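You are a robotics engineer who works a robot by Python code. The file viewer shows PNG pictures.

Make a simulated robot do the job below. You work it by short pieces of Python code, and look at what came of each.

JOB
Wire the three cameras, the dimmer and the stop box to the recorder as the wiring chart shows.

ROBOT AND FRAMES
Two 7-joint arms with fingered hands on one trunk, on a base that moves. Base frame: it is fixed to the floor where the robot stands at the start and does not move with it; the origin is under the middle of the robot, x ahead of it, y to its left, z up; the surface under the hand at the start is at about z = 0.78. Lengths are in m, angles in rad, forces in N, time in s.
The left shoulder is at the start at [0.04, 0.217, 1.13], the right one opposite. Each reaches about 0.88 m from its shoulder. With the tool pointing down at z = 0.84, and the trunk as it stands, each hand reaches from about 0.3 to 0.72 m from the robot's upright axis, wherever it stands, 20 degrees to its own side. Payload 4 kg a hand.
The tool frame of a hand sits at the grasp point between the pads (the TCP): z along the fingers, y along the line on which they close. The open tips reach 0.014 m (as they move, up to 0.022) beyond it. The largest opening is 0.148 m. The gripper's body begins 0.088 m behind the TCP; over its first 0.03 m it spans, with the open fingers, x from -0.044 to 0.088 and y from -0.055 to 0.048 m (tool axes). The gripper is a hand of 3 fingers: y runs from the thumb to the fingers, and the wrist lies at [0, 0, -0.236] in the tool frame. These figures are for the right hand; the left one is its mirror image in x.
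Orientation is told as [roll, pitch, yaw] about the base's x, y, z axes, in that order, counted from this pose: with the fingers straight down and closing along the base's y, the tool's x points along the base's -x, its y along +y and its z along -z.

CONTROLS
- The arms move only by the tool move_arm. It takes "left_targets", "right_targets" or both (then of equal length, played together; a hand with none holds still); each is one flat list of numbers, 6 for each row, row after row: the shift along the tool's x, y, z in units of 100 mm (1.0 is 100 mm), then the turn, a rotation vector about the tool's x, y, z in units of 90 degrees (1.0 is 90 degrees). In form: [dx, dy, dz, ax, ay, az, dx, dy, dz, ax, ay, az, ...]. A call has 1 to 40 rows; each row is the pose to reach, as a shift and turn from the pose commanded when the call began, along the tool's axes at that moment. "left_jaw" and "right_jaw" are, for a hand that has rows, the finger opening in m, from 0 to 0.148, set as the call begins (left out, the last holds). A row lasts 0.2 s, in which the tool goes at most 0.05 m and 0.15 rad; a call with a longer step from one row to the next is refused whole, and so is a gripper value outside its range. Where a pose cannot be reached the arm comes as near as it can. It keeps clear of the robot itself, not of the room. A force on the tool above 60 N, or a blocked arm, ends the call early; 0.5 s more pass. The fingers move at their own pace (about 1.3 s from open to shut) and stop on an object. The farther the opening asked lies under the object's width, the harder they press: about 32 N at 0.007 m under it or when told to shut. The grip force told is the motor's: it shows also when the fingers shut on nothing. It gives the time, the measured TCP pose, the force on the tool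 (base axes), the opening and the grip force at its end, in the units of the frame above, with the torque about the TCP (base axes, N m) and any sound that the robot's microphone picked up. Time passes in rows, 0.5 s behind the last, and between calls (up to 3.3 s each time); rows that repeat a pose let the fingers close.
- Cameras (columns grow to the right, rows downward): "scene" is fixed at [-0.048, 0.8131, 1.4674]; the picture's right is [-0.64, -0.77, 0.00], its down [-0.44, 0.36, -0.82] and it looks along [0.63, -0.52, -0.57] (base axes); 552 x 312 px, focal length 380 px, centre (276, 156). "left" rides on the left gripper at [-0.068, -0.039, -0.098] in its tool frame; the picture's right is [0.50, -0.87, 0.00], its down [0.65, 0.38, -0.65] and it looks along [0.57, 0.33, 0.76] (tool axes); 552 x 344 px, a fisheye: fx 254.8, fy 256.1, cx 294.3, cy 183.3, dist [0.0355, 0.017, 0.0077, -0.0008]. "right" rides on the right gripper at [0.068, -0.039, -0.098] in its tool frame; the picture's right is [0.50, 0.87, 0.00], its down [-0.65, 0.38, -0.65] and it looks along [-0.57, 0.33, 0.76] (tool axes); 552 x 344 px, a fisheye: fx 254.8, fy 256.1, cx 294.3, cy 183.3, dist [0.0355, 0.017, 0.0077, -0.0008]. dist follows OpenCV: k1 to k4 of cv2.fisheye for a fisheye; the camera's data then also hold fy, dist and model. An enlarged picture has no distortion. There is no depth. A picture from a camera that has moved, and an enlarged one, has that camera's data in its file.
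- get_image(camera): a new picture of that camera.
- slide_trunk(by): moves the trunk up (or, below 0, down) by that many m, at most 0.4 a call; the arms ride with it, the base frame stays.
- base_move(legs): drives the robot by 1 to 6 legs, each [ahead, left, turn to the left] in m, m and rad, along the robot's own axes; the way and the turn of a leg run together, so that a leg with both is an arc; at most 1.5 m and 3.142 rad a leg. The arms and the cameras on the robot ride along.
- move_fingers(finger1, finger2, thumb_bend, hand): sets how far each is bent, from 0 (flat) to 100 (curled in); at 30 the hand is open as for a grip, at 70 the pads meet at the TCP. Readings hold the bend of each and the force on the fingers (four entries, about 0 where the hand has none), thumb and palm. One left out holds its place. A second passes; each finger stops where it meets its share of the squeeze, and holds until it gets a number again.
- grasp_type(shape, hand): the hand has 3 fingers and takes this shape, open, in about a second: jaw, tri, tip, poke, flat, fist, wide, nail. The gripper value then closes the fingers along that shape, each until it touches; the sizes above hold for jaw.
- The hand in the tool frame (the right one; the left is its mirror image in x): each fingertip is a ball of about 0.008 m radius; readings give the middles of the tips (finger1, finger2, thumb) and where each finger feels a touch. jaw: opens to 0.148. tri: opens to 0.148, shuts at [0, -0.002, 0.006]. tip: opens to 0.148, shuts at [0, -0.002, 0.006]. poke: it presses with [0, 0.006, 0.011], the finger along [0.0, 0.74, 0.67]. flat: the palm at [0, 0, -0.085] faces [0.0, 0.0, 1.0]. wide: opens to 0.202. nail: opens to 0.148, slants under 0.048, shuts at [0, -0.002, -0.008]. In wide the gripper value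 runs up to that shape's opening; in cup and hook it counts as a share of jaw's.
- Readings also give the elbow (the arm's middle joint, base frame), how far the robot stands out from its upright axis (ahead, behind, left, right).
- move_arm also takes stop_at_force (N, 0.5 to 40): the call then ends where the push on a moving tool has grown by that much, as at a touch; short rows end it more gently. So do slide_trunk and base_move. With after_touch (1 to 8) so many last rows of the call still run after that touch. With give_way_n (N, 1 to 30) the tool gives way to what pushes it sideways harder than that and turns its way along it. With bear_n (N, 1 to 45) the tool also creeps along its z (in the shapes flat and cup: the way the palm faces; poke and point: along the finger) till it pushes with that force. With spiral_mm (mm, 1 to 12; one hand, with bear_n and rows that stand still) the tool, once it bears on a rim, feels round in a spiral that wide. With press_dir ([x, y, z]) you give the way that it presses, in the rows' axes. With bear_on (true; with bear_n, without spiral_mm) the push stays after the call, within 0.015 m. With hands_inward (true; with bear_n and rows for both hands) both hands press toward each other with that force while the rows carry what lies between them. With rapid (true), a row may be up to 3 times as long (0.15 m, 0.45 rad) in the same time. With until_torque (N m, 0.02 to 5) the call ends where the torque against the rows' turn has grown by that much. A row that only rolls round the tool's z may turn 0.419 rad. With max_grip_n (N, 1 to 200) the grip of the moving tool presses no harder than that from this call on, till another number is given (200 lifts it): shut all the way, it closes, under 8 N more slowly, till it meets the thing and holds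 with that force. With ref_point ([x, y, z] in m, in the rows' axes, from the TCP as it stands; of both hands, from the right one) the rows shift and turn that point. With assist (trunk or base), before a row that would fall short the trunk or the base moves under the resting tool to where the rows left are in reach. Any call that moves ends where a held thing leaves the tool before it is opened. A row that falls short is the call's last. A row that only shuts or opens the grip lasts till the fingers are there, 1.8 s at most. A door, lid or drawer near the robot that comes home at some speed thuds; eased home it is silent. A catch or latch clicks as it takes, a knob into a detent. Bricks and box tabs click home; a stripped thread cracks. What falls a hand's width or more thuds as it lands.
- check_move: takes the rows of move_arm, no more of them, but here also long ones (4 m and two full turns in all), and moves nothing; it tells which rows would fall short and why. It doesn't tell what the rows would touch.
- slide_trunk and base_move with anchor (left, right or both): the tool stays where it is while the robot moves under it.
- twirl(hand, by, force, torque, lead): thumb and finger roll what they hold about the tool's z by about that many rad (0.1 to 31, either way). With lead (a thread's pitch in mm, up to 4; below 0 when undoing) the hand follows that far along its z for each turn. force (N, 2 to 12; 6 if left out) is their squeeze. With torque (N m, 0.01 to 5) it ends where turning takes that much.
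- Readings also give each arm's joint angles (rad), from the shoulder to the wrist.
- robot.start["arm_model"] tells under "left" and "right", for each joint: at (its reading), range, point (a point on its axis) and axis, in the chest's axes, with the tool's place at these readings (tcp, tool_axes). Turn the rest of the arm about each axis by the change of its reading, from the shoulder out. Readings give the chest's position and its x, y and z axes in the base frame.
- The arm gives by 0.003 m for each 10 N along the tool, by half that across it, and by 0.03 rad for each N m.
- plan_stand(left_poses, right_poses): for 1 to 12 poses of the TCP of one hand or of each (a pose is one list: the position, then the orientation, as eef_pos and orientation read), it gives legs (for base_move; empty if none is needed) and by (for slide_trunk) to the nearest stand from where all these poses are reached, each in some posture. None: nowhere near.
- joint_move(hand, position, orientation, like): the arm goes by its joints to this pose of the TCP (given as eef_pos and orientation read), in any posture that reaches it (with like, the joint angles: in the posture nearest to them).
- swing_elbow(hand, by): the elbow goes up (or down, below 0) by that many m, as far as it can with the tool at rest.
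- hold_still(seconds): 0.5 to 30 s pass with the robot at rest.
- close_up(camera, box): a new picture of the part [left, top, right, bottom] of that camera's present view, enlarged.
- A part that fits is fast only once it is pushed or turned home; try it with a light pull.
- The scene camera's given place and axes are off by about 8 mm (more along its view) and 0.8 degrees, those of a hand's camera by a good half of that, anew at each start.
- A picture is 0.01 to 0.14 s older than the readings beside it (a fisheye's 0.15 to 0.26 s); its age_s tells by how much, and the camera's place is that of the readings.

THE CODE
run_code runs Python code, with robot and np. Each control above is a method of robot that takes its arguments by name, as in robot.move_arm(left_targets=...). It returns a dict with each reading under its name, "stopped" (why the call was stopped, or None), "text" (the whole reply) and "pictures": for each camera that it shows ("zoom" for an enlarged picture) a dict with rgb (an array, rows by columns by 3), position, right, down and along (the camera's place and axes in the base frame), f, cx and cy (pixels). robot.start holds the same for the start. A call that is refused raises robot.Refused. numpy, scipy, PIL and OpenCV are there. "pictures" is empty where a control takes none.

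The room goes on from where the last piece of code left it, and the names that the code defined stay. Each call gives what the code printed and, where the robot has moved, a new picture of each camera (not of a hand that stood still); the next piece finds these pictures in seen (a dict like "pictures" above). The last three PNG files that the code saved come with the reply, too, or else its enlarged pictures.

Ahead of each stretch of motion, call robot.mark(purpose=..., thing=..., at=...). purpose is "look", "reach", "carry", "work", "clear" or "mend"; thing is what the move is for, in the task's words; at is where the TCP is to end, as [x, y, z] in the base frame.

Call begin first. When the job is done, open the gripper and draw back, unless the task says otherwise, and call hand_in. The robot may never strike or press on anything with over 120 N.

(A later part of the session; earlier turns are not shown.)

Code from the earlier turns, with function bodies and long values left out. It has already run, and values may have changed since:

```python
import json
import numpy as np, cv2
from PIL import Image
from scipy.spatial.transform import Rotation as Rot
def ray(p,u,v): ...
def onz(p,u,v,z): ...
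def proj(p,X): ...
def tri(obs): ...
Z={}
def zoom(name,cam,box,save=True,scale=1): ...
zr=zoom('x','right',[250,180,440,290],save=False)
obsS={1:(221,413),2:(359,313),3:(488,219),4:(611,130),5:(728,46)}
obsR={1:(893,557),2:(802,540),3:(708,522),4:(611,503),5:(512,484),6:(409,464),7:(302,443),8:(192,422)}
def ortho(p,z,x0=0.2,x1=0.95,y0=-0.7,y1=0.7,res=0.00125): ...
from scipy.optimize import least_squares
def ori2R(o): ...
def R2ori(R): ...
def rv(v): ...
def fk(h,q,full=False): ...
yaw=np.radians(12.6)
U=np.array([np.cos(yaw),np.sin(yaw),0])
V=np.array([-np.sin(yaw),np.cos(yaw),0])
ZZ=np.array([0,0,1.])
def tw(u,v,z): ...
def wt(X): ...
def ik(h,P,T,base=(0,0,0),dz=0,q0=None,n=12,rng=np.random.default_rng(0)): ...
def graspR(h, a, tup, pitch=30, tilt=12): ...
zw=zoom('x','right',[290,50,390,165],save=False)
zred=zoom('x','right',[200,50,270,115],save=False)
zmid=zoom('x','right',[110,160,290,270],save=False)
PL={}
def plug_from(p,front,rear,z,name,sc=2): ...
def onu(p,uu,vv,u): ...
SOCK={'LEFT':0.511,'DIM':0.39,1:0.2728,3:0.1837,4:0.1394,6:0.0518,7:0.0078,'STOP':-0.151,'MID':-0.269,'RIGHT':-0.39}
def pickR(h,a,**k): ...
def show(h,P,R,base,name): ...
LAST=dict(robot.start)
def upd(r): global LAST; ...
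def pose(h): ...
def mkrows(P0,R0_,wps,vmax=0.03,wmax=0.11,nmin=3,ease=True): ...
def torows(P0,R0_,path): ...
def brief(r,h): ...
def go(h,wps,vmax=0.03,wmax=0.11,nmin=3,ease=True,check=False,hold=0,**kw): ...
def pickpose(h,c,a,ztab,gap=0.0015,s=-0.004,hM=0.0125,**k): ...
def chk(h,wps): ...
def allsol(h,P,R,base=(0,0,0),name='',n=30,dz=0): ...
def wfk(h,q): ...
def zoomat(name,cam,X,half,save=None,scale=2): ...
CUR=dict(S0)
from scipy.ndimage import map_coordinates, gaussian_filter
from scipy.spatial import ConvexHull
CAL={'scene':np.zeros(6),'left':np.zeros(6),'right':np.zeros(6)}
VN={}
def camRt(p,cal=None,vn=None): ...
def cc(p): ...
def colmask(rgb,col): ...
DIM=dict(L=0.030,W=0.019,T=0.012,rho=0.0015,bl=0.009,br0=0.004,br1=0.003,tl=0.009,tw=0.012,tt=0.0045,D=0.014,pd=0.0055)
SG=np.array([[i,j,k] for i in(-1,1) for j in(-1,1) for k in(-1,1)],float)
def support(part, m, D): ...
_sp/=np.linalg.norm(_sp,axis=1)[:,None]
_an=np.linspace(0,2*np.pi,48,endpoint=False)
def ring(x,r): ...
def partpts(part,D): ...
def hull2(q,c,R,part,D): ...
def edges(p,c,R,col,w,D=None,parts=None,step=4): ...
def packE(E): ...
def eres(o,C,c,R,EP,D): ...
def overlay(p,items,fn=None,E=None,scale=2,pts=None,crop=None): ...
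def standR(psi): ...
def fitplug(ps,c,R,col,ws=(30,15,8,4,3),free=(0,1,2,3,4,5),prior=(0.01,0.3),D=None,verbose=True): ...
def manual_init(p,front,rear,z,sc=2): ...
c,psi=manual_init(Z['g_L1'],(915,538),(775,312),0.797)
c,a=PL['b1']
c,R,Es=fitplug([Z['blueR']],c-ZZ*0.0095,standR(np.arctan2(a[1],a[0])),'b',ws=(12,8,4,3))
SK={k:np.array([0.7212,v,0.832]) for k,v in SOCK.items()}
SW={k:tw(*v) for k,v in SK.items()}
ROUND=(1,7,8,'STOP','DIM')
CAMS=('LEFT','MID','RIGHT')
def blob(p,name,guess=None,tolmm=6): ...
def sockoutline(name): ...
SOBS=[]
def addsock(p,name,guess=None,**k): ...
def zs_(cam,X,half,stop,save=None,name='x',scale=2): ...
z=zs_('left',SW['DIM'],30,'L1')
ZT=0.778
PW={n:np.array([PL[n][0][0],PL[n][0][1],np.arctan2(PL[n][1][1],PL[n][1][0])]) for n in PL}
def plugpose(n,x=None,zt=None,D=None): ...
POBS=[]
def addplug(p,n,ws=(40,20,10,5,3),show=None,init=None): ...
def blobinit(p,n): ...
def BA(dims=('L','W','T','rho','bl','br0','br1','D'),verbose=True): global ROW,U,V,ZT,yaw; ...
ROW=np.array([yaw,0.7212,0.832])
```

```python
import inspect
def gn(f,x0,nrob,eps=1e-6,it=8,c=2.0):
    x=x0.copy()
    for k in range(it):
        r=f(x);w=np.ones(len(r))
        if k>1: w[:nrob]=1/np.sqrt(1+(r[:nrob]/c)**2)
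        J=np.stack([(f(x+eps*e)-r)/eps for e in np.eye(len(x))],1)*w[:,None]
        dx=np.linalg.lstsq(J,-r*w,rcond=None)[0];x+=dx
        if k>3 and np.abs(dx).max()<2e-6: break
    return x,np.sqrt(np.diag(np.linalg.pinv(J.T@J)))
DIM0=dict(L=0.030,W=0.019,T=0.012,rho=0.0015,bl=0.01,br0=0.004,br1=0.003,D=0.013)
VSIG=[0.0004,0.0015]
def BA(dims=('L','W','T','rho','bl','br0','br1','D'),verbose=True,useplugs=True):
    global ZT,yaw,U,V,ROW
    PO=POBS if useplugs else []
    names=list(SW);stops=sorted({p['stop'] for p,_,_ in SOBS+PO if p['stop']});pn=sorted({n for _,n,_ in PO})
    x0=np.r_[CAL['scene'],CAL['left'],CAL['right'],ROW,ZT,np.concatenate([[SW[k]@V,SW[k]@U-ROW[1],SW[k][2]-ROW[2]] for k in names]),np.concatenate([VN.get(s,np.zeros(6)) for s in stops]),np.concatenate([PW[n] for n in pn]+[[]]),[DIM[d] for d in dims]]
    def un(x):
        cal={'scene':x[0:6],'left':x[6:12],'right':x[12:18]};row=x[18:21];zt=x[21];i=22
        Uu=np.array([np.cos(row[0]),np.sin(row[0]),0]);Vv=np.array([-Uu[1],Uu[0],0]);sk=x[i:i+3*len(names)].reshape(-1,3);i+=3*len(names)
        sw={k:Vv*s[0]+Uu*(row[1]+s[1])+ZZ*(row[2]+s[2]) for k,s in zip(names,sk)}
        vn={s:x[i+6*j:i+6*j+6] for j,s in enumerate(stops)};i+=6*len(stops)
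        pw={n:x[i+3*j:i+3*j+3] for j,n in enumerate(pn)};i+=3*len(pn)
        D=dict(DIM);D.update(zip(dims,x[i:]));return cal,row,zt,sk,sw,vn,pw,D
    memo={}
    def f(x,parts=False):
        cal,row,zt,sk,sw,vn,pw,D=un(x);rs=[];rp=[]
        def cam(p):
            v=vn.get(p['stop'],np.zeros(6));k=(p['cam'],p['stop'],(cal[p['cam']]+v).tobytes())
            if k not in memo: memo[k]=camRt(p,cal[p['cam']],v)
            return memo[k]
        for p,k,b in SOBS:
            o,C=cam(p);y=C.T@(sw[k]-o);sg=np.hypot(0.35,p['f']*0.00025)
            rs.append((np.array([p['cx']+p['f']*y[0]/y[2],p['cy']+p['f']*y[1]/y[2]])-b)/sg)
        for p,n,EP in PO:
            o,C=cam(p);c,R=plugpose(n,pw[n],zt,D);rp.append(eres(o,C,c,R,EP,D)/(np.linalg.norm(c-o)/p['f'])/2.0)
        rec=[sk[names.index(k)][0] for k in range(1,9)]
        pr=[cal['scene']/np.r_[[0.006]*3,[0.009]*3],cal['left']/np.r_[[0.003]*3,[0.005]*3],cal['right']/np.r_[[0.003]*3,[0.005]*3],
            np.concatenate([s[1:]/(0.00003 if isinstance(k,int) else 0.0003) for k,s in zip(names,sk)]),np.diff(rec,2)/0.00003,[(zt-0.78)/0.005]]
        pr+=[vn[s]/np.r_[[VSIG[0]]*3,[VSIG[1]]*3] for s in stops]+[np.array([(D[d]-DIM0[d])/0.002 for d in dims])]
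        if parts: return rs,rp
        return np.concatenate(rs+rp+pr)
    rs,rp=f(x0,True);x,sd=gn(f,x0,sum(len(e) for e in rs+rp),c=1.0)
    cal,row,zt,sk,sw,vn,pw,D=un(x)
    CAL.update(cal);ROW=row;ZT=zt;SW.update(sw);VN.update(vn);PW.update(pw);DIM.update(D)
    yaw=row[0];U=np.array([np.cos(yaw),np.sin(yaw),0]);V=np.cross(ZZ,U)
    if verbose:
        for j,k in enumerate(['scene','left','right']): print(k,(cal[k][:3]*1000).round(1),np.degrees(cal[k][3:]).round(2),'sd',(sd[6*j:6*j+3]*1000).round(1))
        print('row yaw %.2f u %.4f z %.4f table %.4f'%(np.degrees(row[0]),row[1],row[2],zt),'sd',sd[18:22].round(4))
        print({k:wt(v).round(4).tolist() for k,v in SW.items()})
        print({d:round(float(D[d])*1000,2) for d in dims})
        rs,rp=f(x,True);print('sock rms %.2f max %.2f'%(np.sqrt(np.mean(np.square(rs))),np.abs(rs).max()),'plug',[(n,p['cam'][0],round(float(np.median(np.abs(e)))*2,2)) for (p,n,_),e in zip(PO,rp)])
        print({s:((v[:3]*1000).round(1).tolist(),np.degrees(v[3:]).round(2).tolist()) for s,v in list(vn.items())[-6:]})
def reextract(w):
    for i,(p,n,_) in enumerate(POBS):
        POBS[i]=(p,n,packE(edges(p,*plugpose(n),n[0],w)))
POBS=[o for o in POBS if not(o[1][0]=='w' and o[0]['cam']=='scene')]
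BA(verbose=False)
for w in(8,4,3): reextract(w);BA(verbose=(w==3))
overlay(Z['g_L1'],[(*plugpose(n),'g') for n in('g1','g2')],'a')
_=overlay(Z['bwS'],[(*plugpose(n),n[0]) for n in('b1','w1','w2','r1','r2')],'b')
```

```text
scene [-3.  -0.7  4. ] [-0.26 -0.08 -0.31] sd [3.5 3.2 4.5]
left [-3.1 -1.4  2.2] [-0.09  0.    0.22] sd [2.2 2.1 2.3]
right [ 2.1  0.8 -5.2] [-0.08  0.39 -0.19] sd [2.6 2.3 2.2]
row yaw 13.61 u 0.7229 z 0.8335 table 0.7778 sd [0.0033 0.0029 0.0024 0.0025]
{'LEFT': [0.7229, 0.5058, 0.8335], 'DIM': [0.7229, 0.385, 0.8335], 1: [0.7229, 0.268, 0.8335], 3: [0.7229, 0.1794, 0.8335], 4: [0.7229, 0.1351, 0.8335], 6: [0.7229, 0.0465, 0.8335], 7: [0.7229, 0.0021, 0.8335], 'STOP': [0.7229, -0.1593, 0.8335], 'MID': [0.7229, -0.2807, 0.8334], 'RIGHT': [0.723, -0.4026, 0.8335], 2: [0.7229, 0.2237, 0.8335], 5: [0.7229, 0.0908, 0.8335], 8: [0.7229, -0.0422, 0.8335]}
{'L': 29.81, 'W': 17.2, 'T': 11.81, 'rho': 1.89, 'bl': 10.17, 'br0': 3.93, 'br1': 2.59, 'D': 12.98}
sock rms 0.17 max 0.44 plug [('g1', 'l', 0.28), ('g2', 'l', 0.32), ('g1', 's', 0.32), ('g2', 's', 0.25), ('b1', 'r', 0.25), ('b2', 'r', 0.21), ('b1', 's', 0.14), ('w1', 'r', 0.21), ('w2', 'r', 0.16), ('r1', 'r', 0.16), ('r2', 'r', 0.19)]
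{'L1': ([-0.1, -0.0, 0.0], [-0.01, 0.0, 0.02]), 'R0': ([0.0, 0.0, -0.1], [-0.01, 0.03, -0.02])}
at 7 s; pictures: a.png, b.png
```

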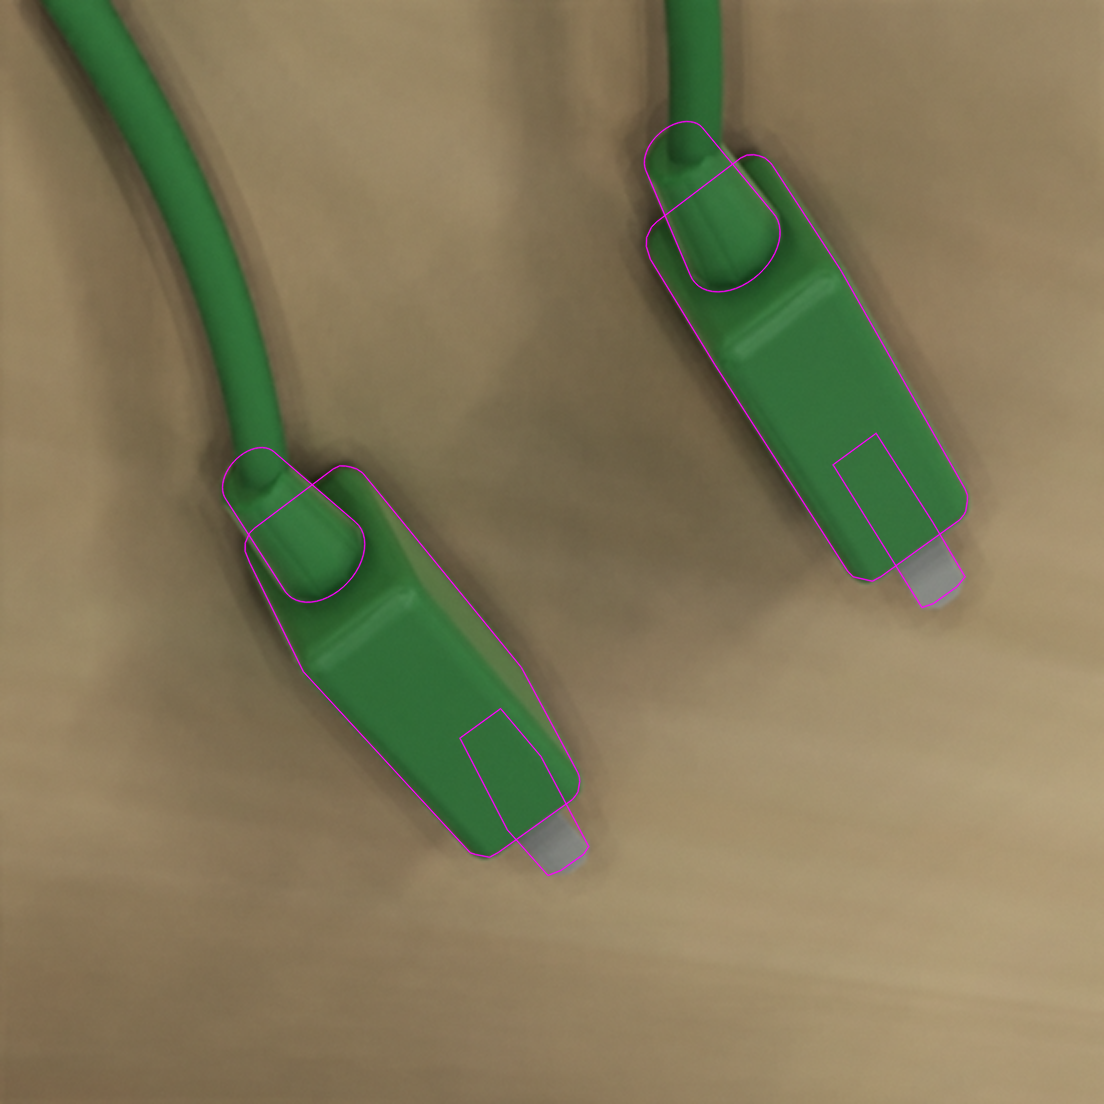

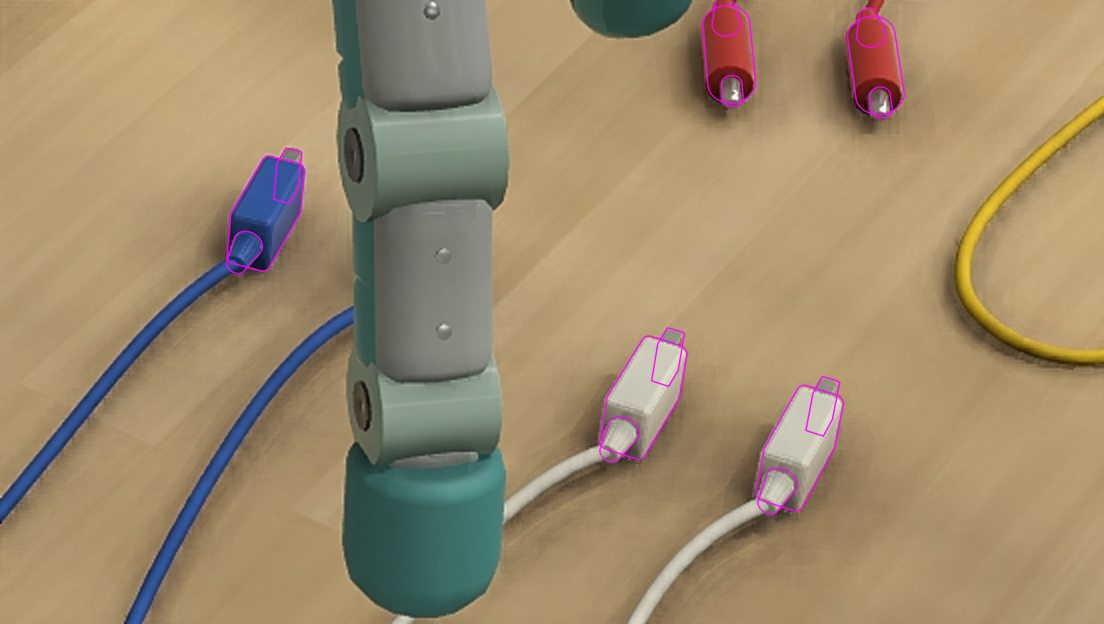

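```python
import glob
fs=sorted(glob.glob('*zoom*.png'));print(fs)
for fn in fs[:14]:
    im=Image.open(fn);print(fn,im.size,str(im.info)[:330])
```

```text
[]
at 7 s; pictures: none, as the robot has not moved
```

```python
import os
print(os.getcwd(),os.listdir('.'))
for d in os.listdir('.'):
    if os.path.isdir(d): print(d,sorted(os.listdir(d))[:60])
```

```text
/workdir/runs/start0 ['now.json', '.link', '.new', 'a.png', '.mark', 'c.png', '.shown', 'printed.txt', 'pics', 'b.png']
.link ['answer0', 'answer1', 'answer10', 'answer11', 'answer12', 'answer13', 'answer14', 'answer15', 'answer16', 'answer17', 'answer18', 'answer19', 'answer2', 'answer20', 'answer21', 'answer22', 'answer23', 'answer24', 'answer25', 'answer26', 'answer27', 'answer28', 'answer29', 'answer3', 'answer30', 'answer31', 'answer32', 'answer4', 'answer5', 'answer6', 'answer7', 'answer8', 'answer9', 'call1', 'call10', 'call11', 'call12', 'call13', 'call14', 'call15', 'call16', 'call17', 'call18', 'call19', 'call2', 'call20', 'call21', 'call22', 'call23', 'call24', 'call25', 'call26', 'call27', 'call28', 'call29', 'call3', 'call30', 'call31', 'call32', 'call4']
.shown ['001_0.jpg', '001_0.png', '001_1.jpg', '001_1.png', '001_2.jpg', '001_2.png', '002_0.jpg', '002_0.png', '002_1.jpg', '002_1.png', '002_2.jpg', '002_2.png', '003_0.jpg', '003_0.png', '003_1.jpg', '003_1.png', '003_2.jpg', '003_2.png', '004_0.jpg', '004_0.png', '004_1.jpg', '004_1.png', '004_2.jpg', '004_2.png', '005_0.jpg', '005_0.png', '005_1.jpg', '005_1.png', '005_2.jpg', '005_2.png', '006_0.jpg', '006_0.png', '006_1.jpg', '006_1.png', '007_0.jpg', '007_0.png', '007_1.jpg', '007_1.png', '007_2.jpg', '007_2.png', '009_0.jpg', '009_0.png', '009_1.jpg', '009_1.png', '009_2.jpg', '009_2.png', '015_0.jpg', '015_0.png', '015_1.jpg', '015_1.png',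 '015_2.jpg', '015_2.png', '016_0.jpg', '016_0.png', '016_1.jpg', '016_1.png', '017_0.jpg', '017_0.png', '018_0.jpg', '018_0.png']
pics ['000_left.json', '000_left.png', '000_right.json', '000_right.png', '000_scene.json', '000_scene.png', '001_left.json', '001_left.png', '001_right.json', '001_right.png', '001_scene.json', '001_scene.png', '002_zoom.json', '002_zoom.png', '003_zoom.json', '003_zoom.png', '004_zoom.json', '004_zoom.png', '005_zoom.json', '005_zoom.png', '006_zoom.json', '006_zoom.png', '007_zoom.json', '007_zoom.png', '008_zoom.json', '008_zoom.png', '009_zoom.json', '009_zoom.png', '010_zoom.json', '010_zoom.png', '011_zoom.json', '011_zoom.png', '012_zoom.json', '012_zoom.png', '013_zoom.json', '013_zoom.png', '014_zoom.json', '014_zoom.png', '015_zoom.json', '015_zoom.png', '016_zoom.json', '016_zoom.png', '017_zoom.json', '017_zoom.png', '018_zoom.json', '018_zoom.png', '019_zoom.json', '019_zoom.png', '020_zoom.json', '020_zoom.png', '021_zoom.json', '021_zoom.png', '022_zoom.json', '022_zoom.png', '023_zoom.json', '023_zoom.png', '026_left.json', '026_left.png', '026_right.json', '026_right.png']
at 7 s; pictures: none, as the robot has not moved
```

```python
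def loadpic(n,cam,stop):
    j=json.load(open('pics/%s.json'%n));p={k:(np.array(v) if isinstance(v,list) else v) for k,v in j.items()}
    p['rgb']=np.array(Image.open('pics/%s.png'%n).convert('RGB'));p['cam']=cam;p['stop']=stop;return p
pl0=loadpic('010_zoom','left','L0');print({k:v for k,v in pl0.items() if k!='rgb'})
for n in('g1','g2'):
    d=blobinit(pl0,n);print(d);addplug(pl0,n,ws=(15,8,4,3),init=d)
BA(verbose=False);reextract(3);BA()
_=overlay(pl0,[(*plugpose(n),'g') for n in('g1','g2')],'a')
```

```text
{'position': array([0.377 , 0.3824, 1.1926]), 'right': array([-0.4973, -0.8676,  0.0018]), 'down': array([-0.6562,  0.3774,  0.6534]), 'along': array([-0.5675,  0.3238, -0.757 ]), 'f': 989.0, 'cx': 1137.9, 'cy': 1074.7, 'age_s': 0.239, 'cam': 'left', 'stop': 'L0'}
[-0.0023 -0.0016  0.    ]
  fit n [88] med px 0.14 sd(mm,deg) [1.24 1.77 0.22 0.23]
[-0.0022 -0.0018  0.    ]
  fit n [80] med px 0.13 sd(mm,deg) [1.55 2.22 0.07 0.27]
scene [-2.6 -1.1  6.4] [-0.29 -0.05 -0.35] sd [2.9 3.1 3.3]
left [-2.5 -1.7  1.3] [-0.08 -0.04  0.22] sd [1.2 1.6 1.6]
right [ 3.5  0.4 -4.8] [-0.1   0.41 -0.2 ] sd [2.2 1.9 2.2]
row yaw 13.62 u 0.7211 z 0.8343 table 0.7788 sd [0.0032 0.002  0.0023 0.0024]
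{'LEFT': [0.7212, 0.5049, 0.8343], 'DIM': [0.7211, 0.3846, 0.8343], 1: [0.7211, 0.268, 0.8343], 3: [0.7211, 0.1797, 0.8343], 4: [0.7211, 0.1355, 0.8343], 6: [0.7211, 0.0472, 0.8343], 7: [0.7211, 0.0031, 0.8343], 'STOP': [0.7211, -0.1577, 0.8343], 'MID': [0.7212, -0.2786, 0.8342], 'RIGHT': [0.7212, -0.4001, 0.8343], 2: [0.7211, 0.2238, 0.8343], 5: [0.7211, 0.0914, 0.8343], 8: [0.7211, -0.0411, 0.8343]}
{'L': 29.7, 'W': 17.18, 'T': 11.72, 'rho': 1.88, 'bl': 10.12, 'br0': 3.95, 'br1': 2.56, 'D': 12.92}
sock rms 0.16 max 0.41 plug [('g1', 'l', 0.25), ('g2', 'l', 0.33), ('g1', 's', 0.32), ('g2', 's', 0.25), ('b1', 'r', 0.25), ('b2', 'r', 0.22), ('b1', 's', 0.14), ('w1', 'r', 0.2), ('w2', 'r', 0.16), ('r1', 'r', 0.17), ('r2', 'r', 0.19), ('g1', 'l', 0.26), ('g2', 'l', 0.23)]
{'L0': ([0.0, 0.1, -0.1], [-0.0, -0.0, -0.01]), 'L1': ([-0.1, -0.1, 0.1], [-0.0, -0.0, 0.03]), 'R0': ([0.1, 0.0, -0.1], [-0.01, 0.04, -0.02])}
at 7 s; pictures: a.png
```

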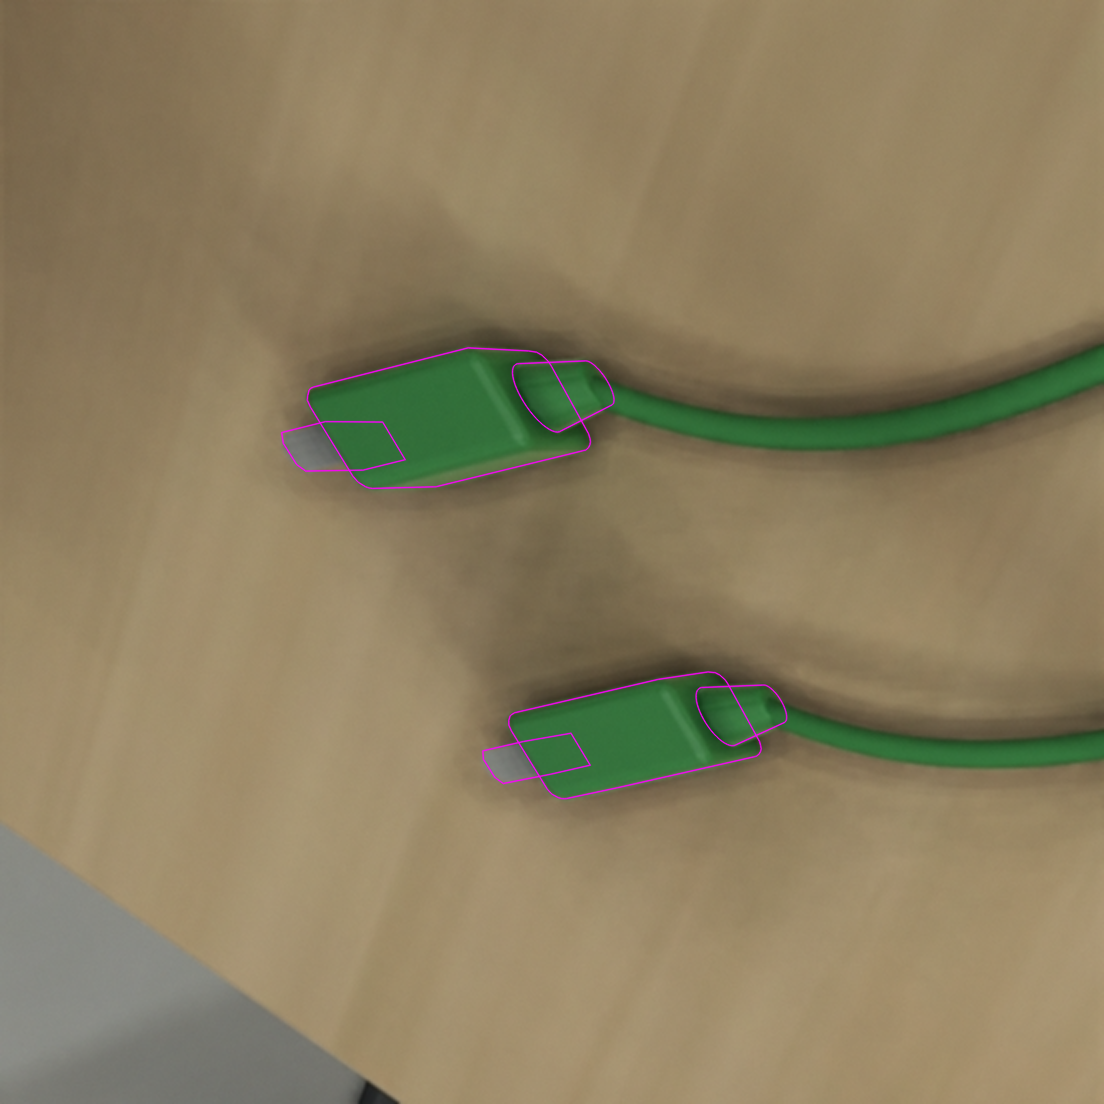

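```python
def pickp(h,n,gap=0.0015,s=-0.004,hM=0.0115,pitch=26,tilt=12):
    c,R=plugpose(n);return pickpose(h,c,R[:,0],ZT,gap=gap,s=s,hM=hM,pitch=pitch,tilt=tilt)
Pg,Rg=pickp('left','g2')
robot.mark(purpose='reach',thing='green lead, first plug',at=[float(x) for x in Pg])
r=go('left',[(Pg+ZZ*0.04,Rg)],vmax=0.02,left_jaw=0.046)
r=upd(robot.move_fingers(hand='left',finger1=69,finger2=69));brief(r,'left')
```

```text
t 9.3 stopped None | uvz [0.626  0.4954 0.8363] F(uvz) [-0.2 -0.1  0.2] T [ 0.02 -0.01 -0.01] w 0.0448 gf 0.1
   q [1.346, 1.117, -1.496, 1.288, 1.646, -1.906, 0.524] elb [0.342 0.464 1.089] bend [59.0, 59.0, 57.0] ff [0.0, 0.1, 0.0, 0.0, 0.0, 0.1] tips [[-0.0235, 0.0144, 0.0048], [0.0251, 0.0138, 0.0064], [0.0008, -0.032, 0.0064]]
   > left joints allow a turn about the tool's z of: [3.491, -2.443]
   err mm(uvz) [ 0.9  2.2 -0.1] deg [ 0.34 -0.02 -0.15] rows 8
t 10.2 stopped None | uvz [0.6261 0.4954 0.8364] F(uvz) [ 1.3 -0.6 -0.8] T [-0.02  0.01  0.02] w 0.0234 gf 0.0
   q [1.346, 1.117, -1.496, 1.288, 1.644, -1.906, 0.524] elb [0.342 0.464 1.089] bend [68.0, 68.0, 57.0] ff [0.0, 0.0, 0.0, 0.0, 0.1, 0.1] tips [[-0.0088, 0.0063, 0.0061], [0.0099, 0.0051, 0.0064], [0.0006, -0.0309, 0.0055]]
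at 10 s; pictures: scene, left
```

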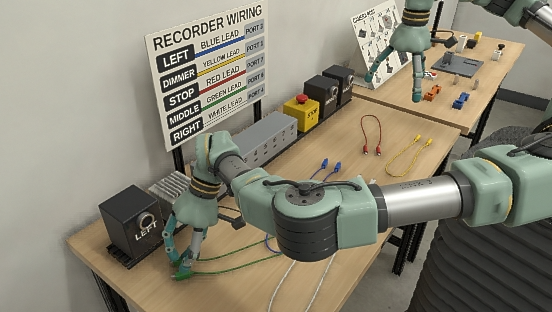

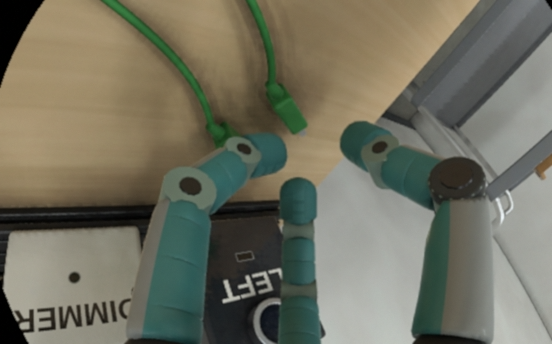

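```python
CUR.update(seen)
def tipsW(h,tips=None):
    P_,R_=pose(h);return np.array(LAST[h+'_fingertips'] if tips is None else tips)@R_.T+P_
def ballring(p,c,r=0.008):
    o=camRt(p)[0];d=(c-o)/np.linalg.norm(c-o);e1=np.cross(d,ZZ);e1/=np.linalg.norm(e1);e2=np.cross(d,e1)
    return c+r*(np.cos(_an)[:,None]*e1+np.sin(_an)[:,None]*e2)
z=zs_('left',plugpose('g2')[0],36,'L2',name='g_L2');addplug(z,'g2',ws=(20,10,5,3))
z=zs_('left',SW['DIM'],30,'L2');addsock(z,'DIM')
z=zs_('left',SW['LEFT'],30,'L2');addsock(z,'LEFT')
BA()
z=zoom('f_L2','left',[150,60,500,300],save=False);z['cam']='left';z['stop']='L2';z['tcp']=pose('left')
overlay(z,[(*plugpose('g2'),'g')],'a',pts=[ballring(z,c) for c in tipsW('left')])
z=zs_('scene',pose('left')[0]+ZZ*0.03,45,None,name='f_S2')
_=overlay(z,[(*plugpose('g2'),'g')],'b',pts=[ballring(z,c) for c in tipsW('left')])
```

```text
fit n [254] med px 0.67 sd(mm,deg) [0.16 0.13 0.01 0.04]
  sock DIM left (array([330.9, 276.8]), array([4.6, 4.4]))
  sock LEFT left (array([318.1, 288.9]), array([1.9, 5.7]))
scene [-1.7 -1.6  6.8] [-0.31 -0.13 -0.47] sd [2.9 3.2 2.5]
left [-1.  -3.3  1.4] [-0.32 -0.14 -0.02] sd [1.  1.4 1.5]
right [ 3.7  1.2 -4.4] [-0.12  0.49 -0.3 ] sd [2.  1.8 2.1]
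row yaw 13.76 u 0.7213 z 0.8349 table 0.7796 sd [0.003  0.0017 0.002  0.002 ]
{'LEFT': [0.7213, 0.5037, 0.8349], 'DIM': [0.7213, 0.3838, 0.835], 1: [0.7213, 0.267, 0.8349], 3: [0.7213, 0.1789, 0.8349], 4: [0.7213, 0.1348, 0.8349], 6: [0.7213, 0.0466, 0.8349], 7: [0.7213, 0.0025, 0.8349], 'STOP': [0.7213, -0.1582, 0.8349], 'MID': [0.7213, -0.2789, 0.8349], 'RIGHT': [0.7213, -0.4004, 0.835], 2: [0.7213, 0.223, 0.8349], 5: [0.7213, 0.0907, 0.8349], 8: [0.7213, -0.0416, 0.8349]}
{'L': 29.69, 'W': 17.04, 'T': 11.77, 'rho': 1.91, 'bl': 10.06, 'br0': 3.97, 'br1': 2.56, 'D': 12.87}
sock rms 0.22 max 0.69 plug [('g1', 'l', 0.55), ('g2', 'l', 0.29), ('g1', 's', 0.35), ('g2', 's', 0.31), ('b1', 'r', 0.25), ('b2', 'r', 0.23), ('b1', 's', 0.15), ('w1', 'r', 0.17), ('w2', 'r', 0.17), ('r1', 'r', 0.16), ('r2', 'r', 0.2), ('g1', 'l', 0.23), ('g2', 'l', 0.24), ('g2', 'l', 0.79)]
{'L0': ([0.0, 0.0, -0.1], [0.01, -0.0, 0.0]), 'L1': ([0.2, 0.0, 0.0], [0.02, 0.02, -0.01]), 'L2': ([-0.2, -0.1, 0.1], [-0.06, -0.03, 0.01]), 'R0': ([0.1, 0.0, -0.1], [-0.01, 0.04, -0.03])}
at 10 s; pictures: a.png, b.png
```

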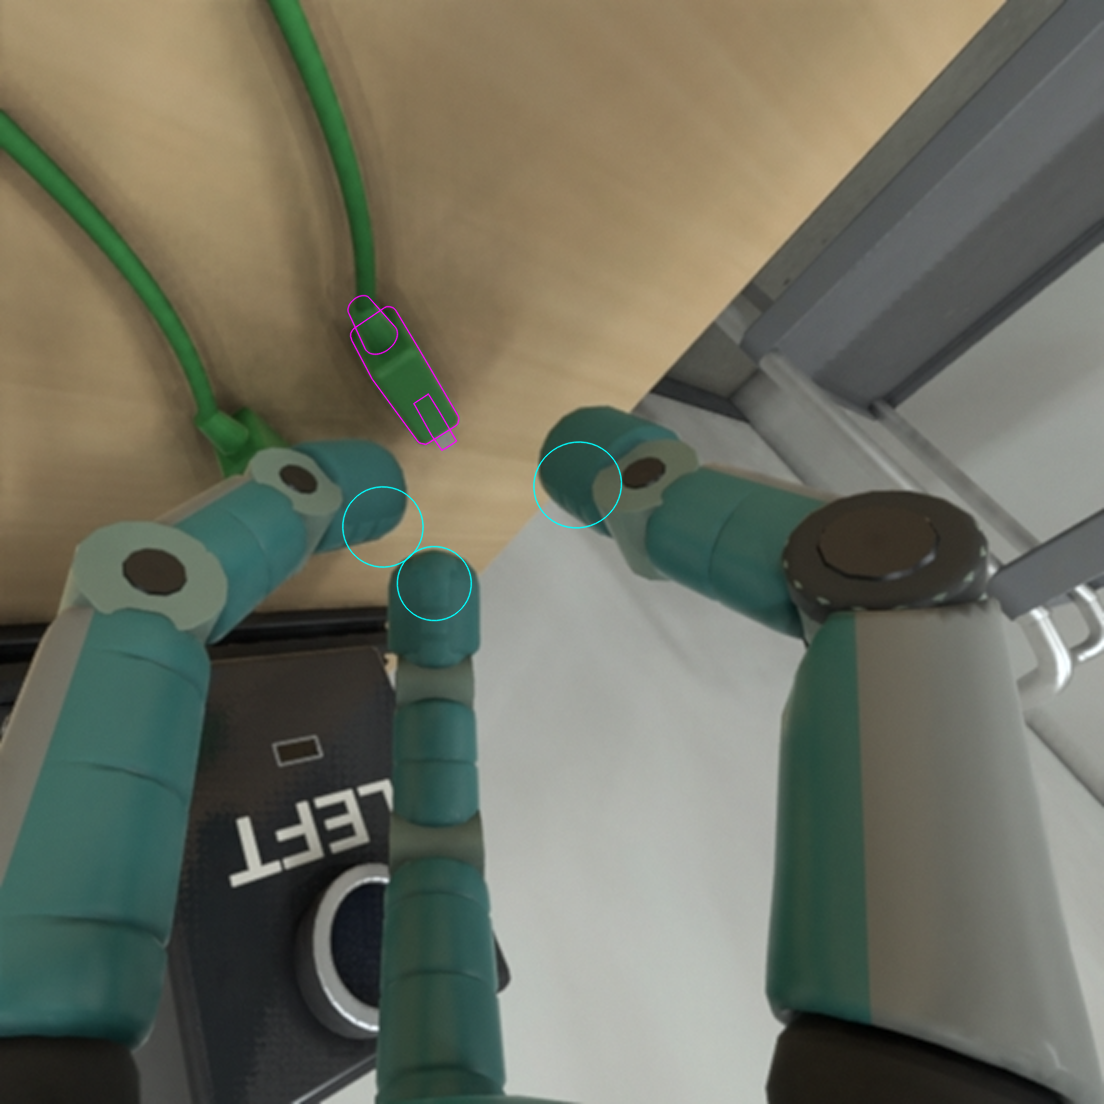

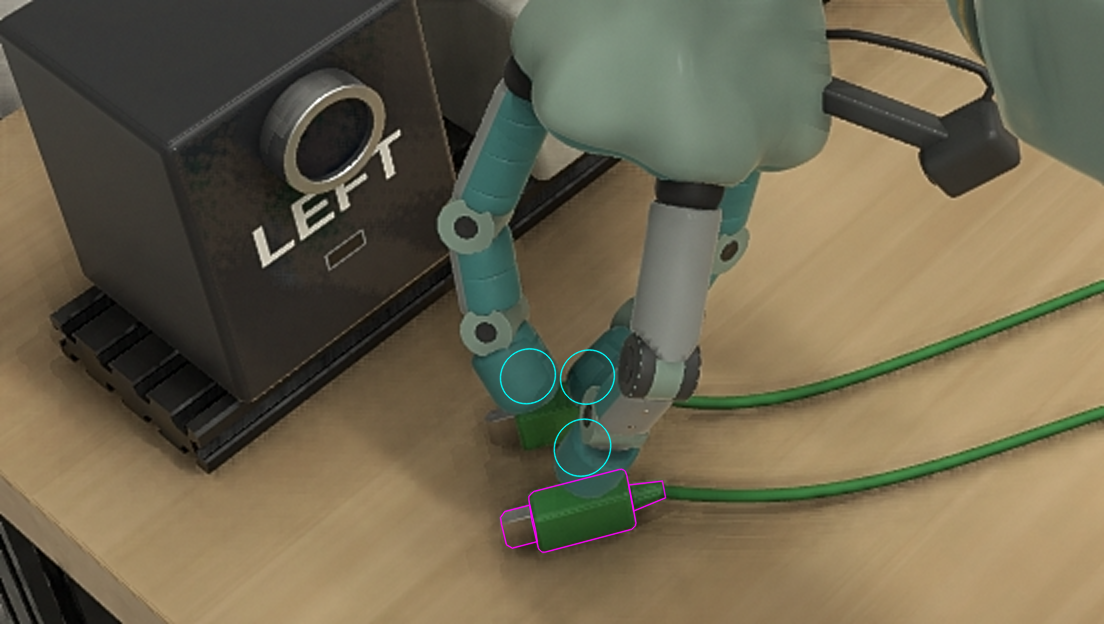

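```python
for k in['g_L1','g_L2']:
    P_,R_=Z[k]['tcp'];print(k,R_.T@(Z[k]['position']-P_),R_.T@(camRt(Z[k])[0]-P_))
p_,T_,_=wfk('left',LAST['left_joint angles']);P_,R_=pose('left');print('fk-meas in tool',R_.T@(p_-P_))
def toolray(p,u,v,h='left',sc=2):
    P_,R_=p.get('tcp') or pose(h);o,d=ray(cc(p),u/sc-0.25,v/sc-0.25);return R_.T@(o-P_),R_.T@d
def onfinger(p,u,v,az,off,sc=2):
    o,d=toolray(p,u,v,sc=sc);er=np.array([np.cos(az),np.sin(az),0]);et=np.cross(ZZ,er);sg=np.sign(o@et)
    X=o+d*(sg*off-o@et)/(d@et);return np.array([X@er,X[2]])*1000
a1,a2,a3=np.radians([150,30,-90])
for off in(0.009,0.0105):
    print('off',off)
    print(' f1 pip',onfinger(Z['f_L2'],155,571,a1,off),'dip',onfinger(Z['f_L2'],296,478,a1,off))
    print(' th pip',onfinger(Z['f_L2'],880,545,a3,off+0.002),'dip',onfinger(Z['f_L2'],643,473,a3,off))
    print(' f2 pip',onfinger(Z['f_S2'],465,227,a2,off),'dip',onfinger(Z['f_S2'],485,333,a2,off),' f1 pip',onfinger(Z['f_S2'],731,249,a1,off))
print('f2 outline in scene',[onfinger(Z['f_S2'],u,v,a2,0).round(1).tolist() for u,v in[(472,362),(485,390),(497,407),(515,414),(540,407),(553,390),(553,365),(540,340),(527,322),(438,225),(455,290),(500,85),(545,135)]])
print('f1 outline in left',[onfinger(Z['f_L2'],u,v,a1,0).round(1).tolist() for u,v in[(300,447),(340,439),(375,443),(398,462),(406,490),(398,520),(375,538),(340,547)]])
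print('th outline in left',[onfinger(Z['f_L2'],u,v,a3,0).round(1).tolist() for u,v in[(680,437),(640,417),(605,405),(570,410),(545,432),(539,460),(548,485),(575,510),(600,530)]])
z=zs_('left',tipsW('left').mean(0),70,'L2',name='t_L2')
_=overlay(z,[(*plugpose('g2'),'g')],'a',pts=[ballring(z,c) for c in tipsW('left')])
z=zs_('scene',pose('left')[0],26,None,name='t_S2')
_=overlay(z,[],'b',pts=[ballring(z,c) for c in tipsW('left')])
```

```text
g_L1 [-0.0678 -0.0392 -0.0957] [-0.0695 -0.0393 -0.0925]
g_L2 [-0.069  -0.0397 -0.0965] [-0.071  -0.0395 -0.0932]
fk-meas in tool [-0.0015 -0.0038 -0.0039]
off 0.009
 f1 pip [ 44.8235 -36.1267] dip [31.5087 -5.4667]
 th pip [ 59.9175 -42.1699] dip [ 41.9876 -11.8793]
 f2 pip [ 40.881 -37.61 ] dip [25.6713 -7.2872]  f1 pip [ 45.734  -37.1289]
off 0.0105
 f1 pip [ 44.7478 -37.5373] dip [31.762 -7.635]
 th pip [ 59.4067 -43.4455] dip [ 41.9269 -13.8464]
 f2 pip [ 40.5639 -38.4627] dip [25.3866 -8.2045]  f1 pip [ 43.662  -38.4918]
f2 outline in scene [[28.4, 8.9], [22.1, 16.2], [17.0, 20.2], [11.2, 20.3], [4.7, 15.2], [2.6, 8.3], [4.9, 0.4], [11.0, -6.0], [16.4, -10.1], [50.6, -30.0], [39.9, -11.8], [45.6, -79.7], [28.5, -69.6]]
f1 outline in left [[30.9, 18.2], [23.1, 28.2], [14.9, 33.6], [8.8, 30.3], [6.4, 20.8], [8.0, 8.9], [12.6, 0.2], [19.2, -6.5]]
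th outline in left [[50.4, 5.3], [46.2, 16.6], [41.3, 26.4], [34.5, 30.8], [28.1, 27.0], [25.4, 17.9], [25.9, 8.4], [29.4, -2.2], [32.4, -9.9]]
at 10 s; pictures: a.png, b.png
```

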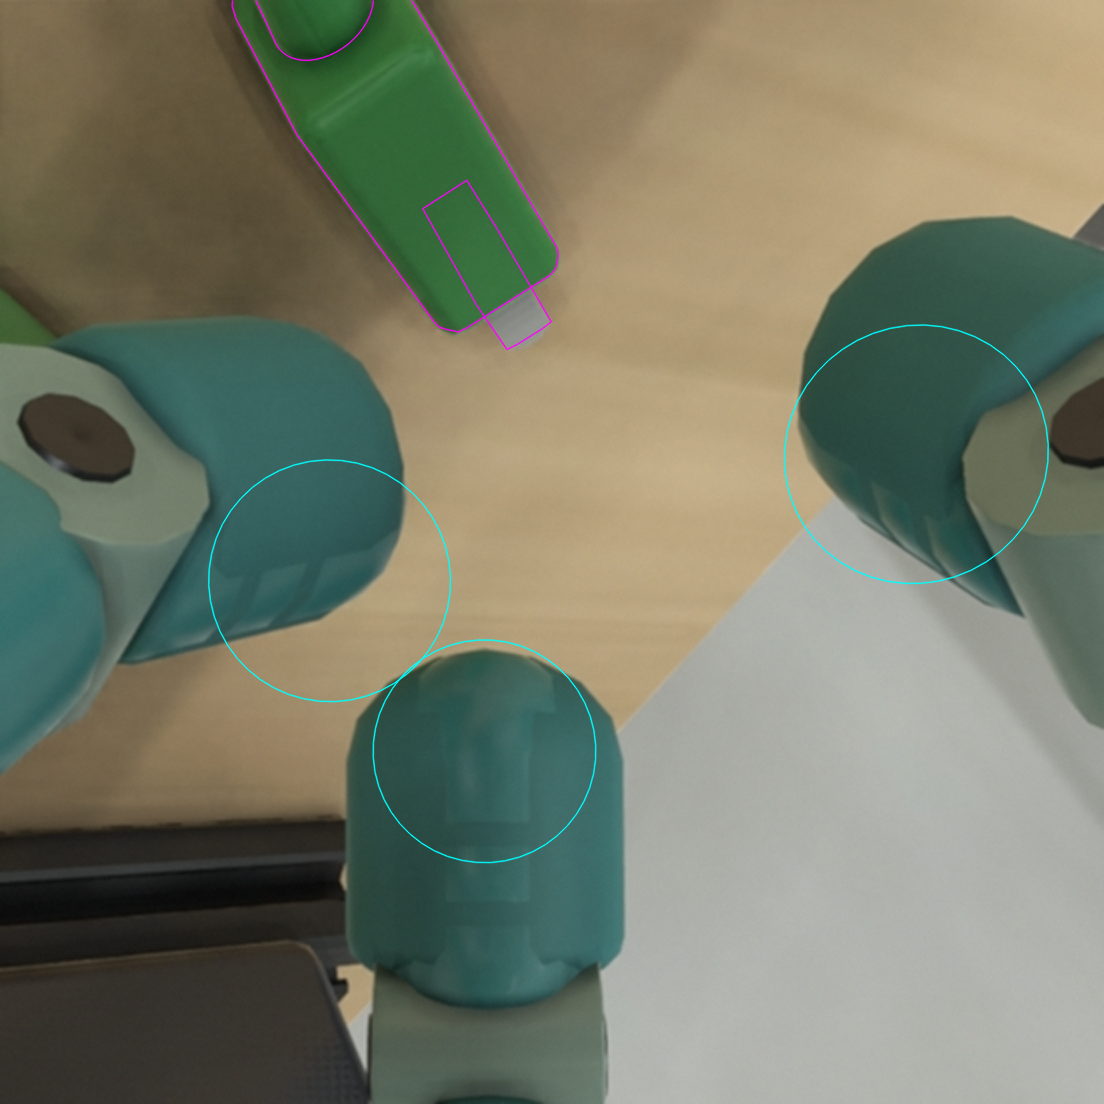

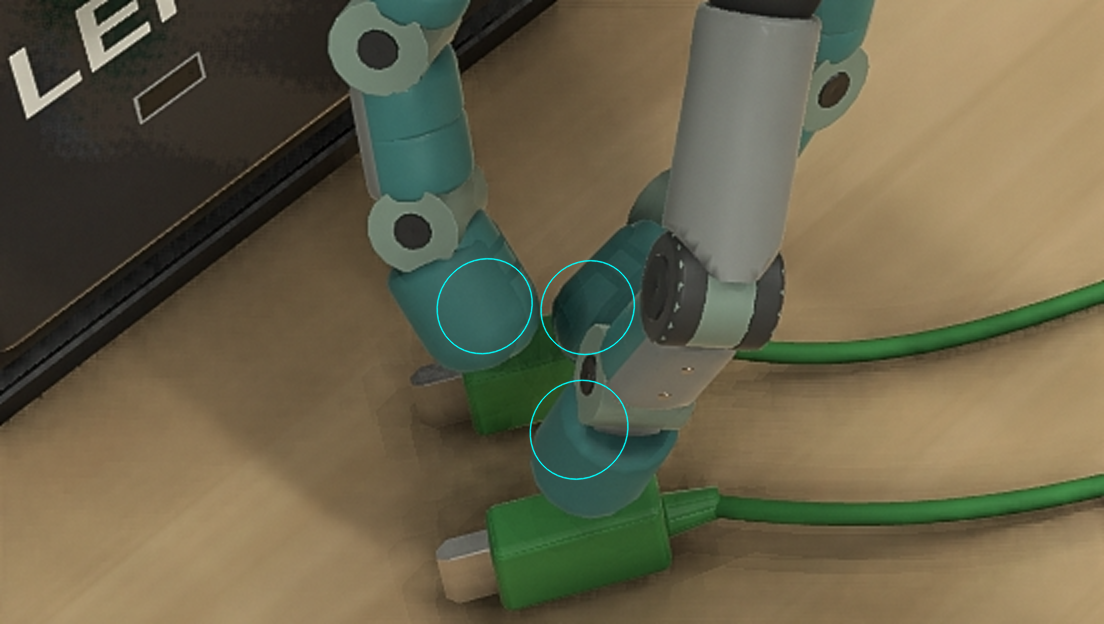

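```python
_cm=colmask
def colmask(rgb,col):
    if col=='t':
        hsv=cv2.cvtColor(cv2.GaussianBlur(rgb,(0,0),0.8).astype(np.float32)/255,cv2.COLOR_RGB2HSV)
        return (hsv[...,0]>150)&(hsv[...,0]<200)&(hsv[...,1]>0.25)
    return _cm(rgb,col)
_su,_pp=support,partpts
def support(part,m,D):
    if part=='tip':  # x along link from DIP, y across width, z thickness
        e=D['fe'];return np.maximum(m[:,0]*0.006+np.hypot(m[:,1]*D['fw'],m[:,2]*D['ft']), m[:,0]*(D['fl']-e)+np.hypot(m[:,1]*(D['fw']-e),m[:,2]*(D['ft']-e))+e)
    return _su(part,m,D)
def partpts(part,D):
    if part=='tip':
        e=D['fe'];a=np.stack([np.full(48,D['fl']-e),(D['fw']-e)*np.cos(_an),(D['ft']-e)*np.sin(_an)],1)[::2]
        return np.vstack([np.stack([np.full(48,0.006),D['fw']*np.cos(_an),D['ft']*np.sin(_an)],1),(a[:,None]+_sp[None]*e).reshape(-1,3)])
    return _pp(part,D)
AZ={'left':np.radians([150,30,-90]),'right':np.radians([30,150,-90])}
def fingerframe(h,i,r,z,phi):
    az=AZ[h][i];er=np.array([np.cos(az),np.sin(az),0]);et=np.cross(ZZ,er)
    e=-er*np.sin(phi)+ZZ*np.cos(phi);return er*r+ZZ*z,np.stack([e,et,np.cross(e,et)],1)
FD=dict(fl=0.031,fw=0.0097,ft=0.0097,fe=0.007)
FJ={68:[0.029,-0.008,np.radians(40)],57:[0.042,-0.013,np.radians(22)]}
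Z['t_S2']['tcp']=pose('left');Z['f_S2']['tcp']=pose('left')
FO=[('t_L2',0,68),('t_L2',1,68),('t_L2',2,57),('t_S2',1,68),('t_S2',2,57),('t_S2',0,68)]
CAPS=[('f_L2',0,68,(296,478)),('f_L2',2,57,(643,473)),('t_S2',1,68,(412,231)),('t_S2',2,57,(589,375)),('t_L2',0,68,(78,437))]
PIPS=[('f_L2',0,68,(155,571)),('t_S2',1,68,(377,48)),('t_S2',0,68,(833,90))]
x=np.r_[FJ[68],FJ[57],0.031,0.0097,0.0097,0.007,0.0095,np.zeros(6),np.zeros(3),0.043,-0.038,0.0105]
def unf(x): return {68:x[0:3],57:x[3:6]},dict(fl=x[6],fw=x[7],ft=x[8],fe=x[9]),x[10],{'left':np.r_[x[11:17]],'scene':np.r_[x[17:20],0,0,0]},x[20:23]
def fpose(p,i,j):
    c,R=fingerframe('left',i,*j);P_,R_=p['tcp'];return R_@c+P_,R_@R
for w in(25,12,6,4):
    J_,D_,off,dc,pip=unf(x);EE=[]
    sv={k:CAL[k].copy() for k in CAL}
    for k in dc: CAL[k]=sv[k]+dc[k]
    for k,i,b in FO:
        p=Z[k];c,R=fpose(p,i,J_[b]);E=edges(p,c,R,'t',w if p['cam']=='left' else max(3,w//3),D_,['tip'],step=5 if p['cam']=='left' else 2);o,C=camRt(p)
        E=[e for e in E if (C@e[1])@R[:,0]>-0.05];EE.append(E)
    CAL.update(sv)
    def f(x):
        J_,D_,off,dc,pip=unf(x);r=[]
        for (k,i,b),E in zip(FO,EE):
            if not E: continue
            p=Z[k];o,C=camRt(p,CAL[p['cam']]+dc[p['cam']]);c,R=fpose(p,i,J_[b]);r.append(eres(o,C,c,R,packE(E),D_)/0.0005)
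        for L_,isp in((CAPS,0),(PIPS,1)):
          for k,i,b,uv in L_:
            p=Z[k];o,C=camRt(p,CAL[p['cam']]+dc[p['cam']]);c,R=fpose(p,i,[pip[0],pip[1],0] if isp else J_[b]);X=c+R[:,1]*(pip[2] if isp else off)*np.sign((o-c)@R[:,1]);y=C.T@(X-o)
            r.append((y[:2]/y[2]*p['f']+[p['cx'],p['cy']]-(np.array(uv)/2-0.25))*y[2]/p['f']/0.0003)
        return np.concatenate(r+[x[11:14]/0.003,x[14:17]/0.003,x[17:20]/0.003,[(x[9]-0.007)/0.002]])
    x,sd=gn(f,x,sum(len(E) for E in EE),c=0.7)
J_,D_,off,dc,pip=unf(x);print({k:(v[0]*1000,v[1]*1000,np.degrees(v[2])) for k,v in J_.items()},D_,off,dc,pip);print((sd*1000).round(1))
for b in J_:
    r_,z_,ph=J_[b];print(b,'end-centre (l-9mm)',(np.array([r_,z_])+(D_['fl']-0.009)*np.array([-np.sin(ph),np.cos(ph)]))*1000)
sv={k:CAL[k].copy() for k in CAL}
for k in dc: CAL[k]=sv[k]+dc[k]
for k,fn in(('t_L2','a'),('t_S2','b')):
    p=Z[k];pts=[ballring(p,c) for c in tipsW('left')];im=overlay(p,[],None,sum([E for (kk,_,_),E in zip(FO,EE) if kk==k],[]),pts=pts)
    for i,b in enumerate((68,68,57)): cv2.polylines(im,[np.round(hull2(cc(p),*fpose(p,i,J_[b]),'tip',D_)*2).astype(np.int32)],True,(255,0,255),1,cv2.LINE_AA)
    Image.fromarray(im).save(fn+'.png')
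CAL.update(sv)
```

```text
{68: (np.float64(28.616202015422164), np.float64(-7.461290039684063), np.float64(45.664703380404355)), 57: (np.float64(40.00062380379229), np.float64(-13.585131176241042), np.float64(16.84030633809736))} {'fl': np.float64(0.030227027568886046), 'fw': np.float64(0.010470571632584531), 'ft': np.float64(0.009696234013840977), 'fe': np.float64(0.010037384542531115)} 0.007292336129117855 {'left': array([ 0.0003,  0.0028,  0.0038, -0.0003, -0.0004, -0.0008]), 'scene': array([-0.0016, -0.0018,  0.0002,  0.    ,  0.    ,  0.    ])} [ 0.0424 -0.0388  0.0088]
[ 0.2  2.4 15.2  0.4  2.4 13.2  0.3  0.1  0.7  0.4  0.3  0.4  1.6  1.7  2.8  2.9  2.7  0.8  2.   2.9  0.3  2.4  0.5]
68 end-centre (l-9mm) [13.4333  7.3733]
57 end-centre (l-9mm) [33.851   6.7316]
at 10 s; pictures: a.png, b.png
```

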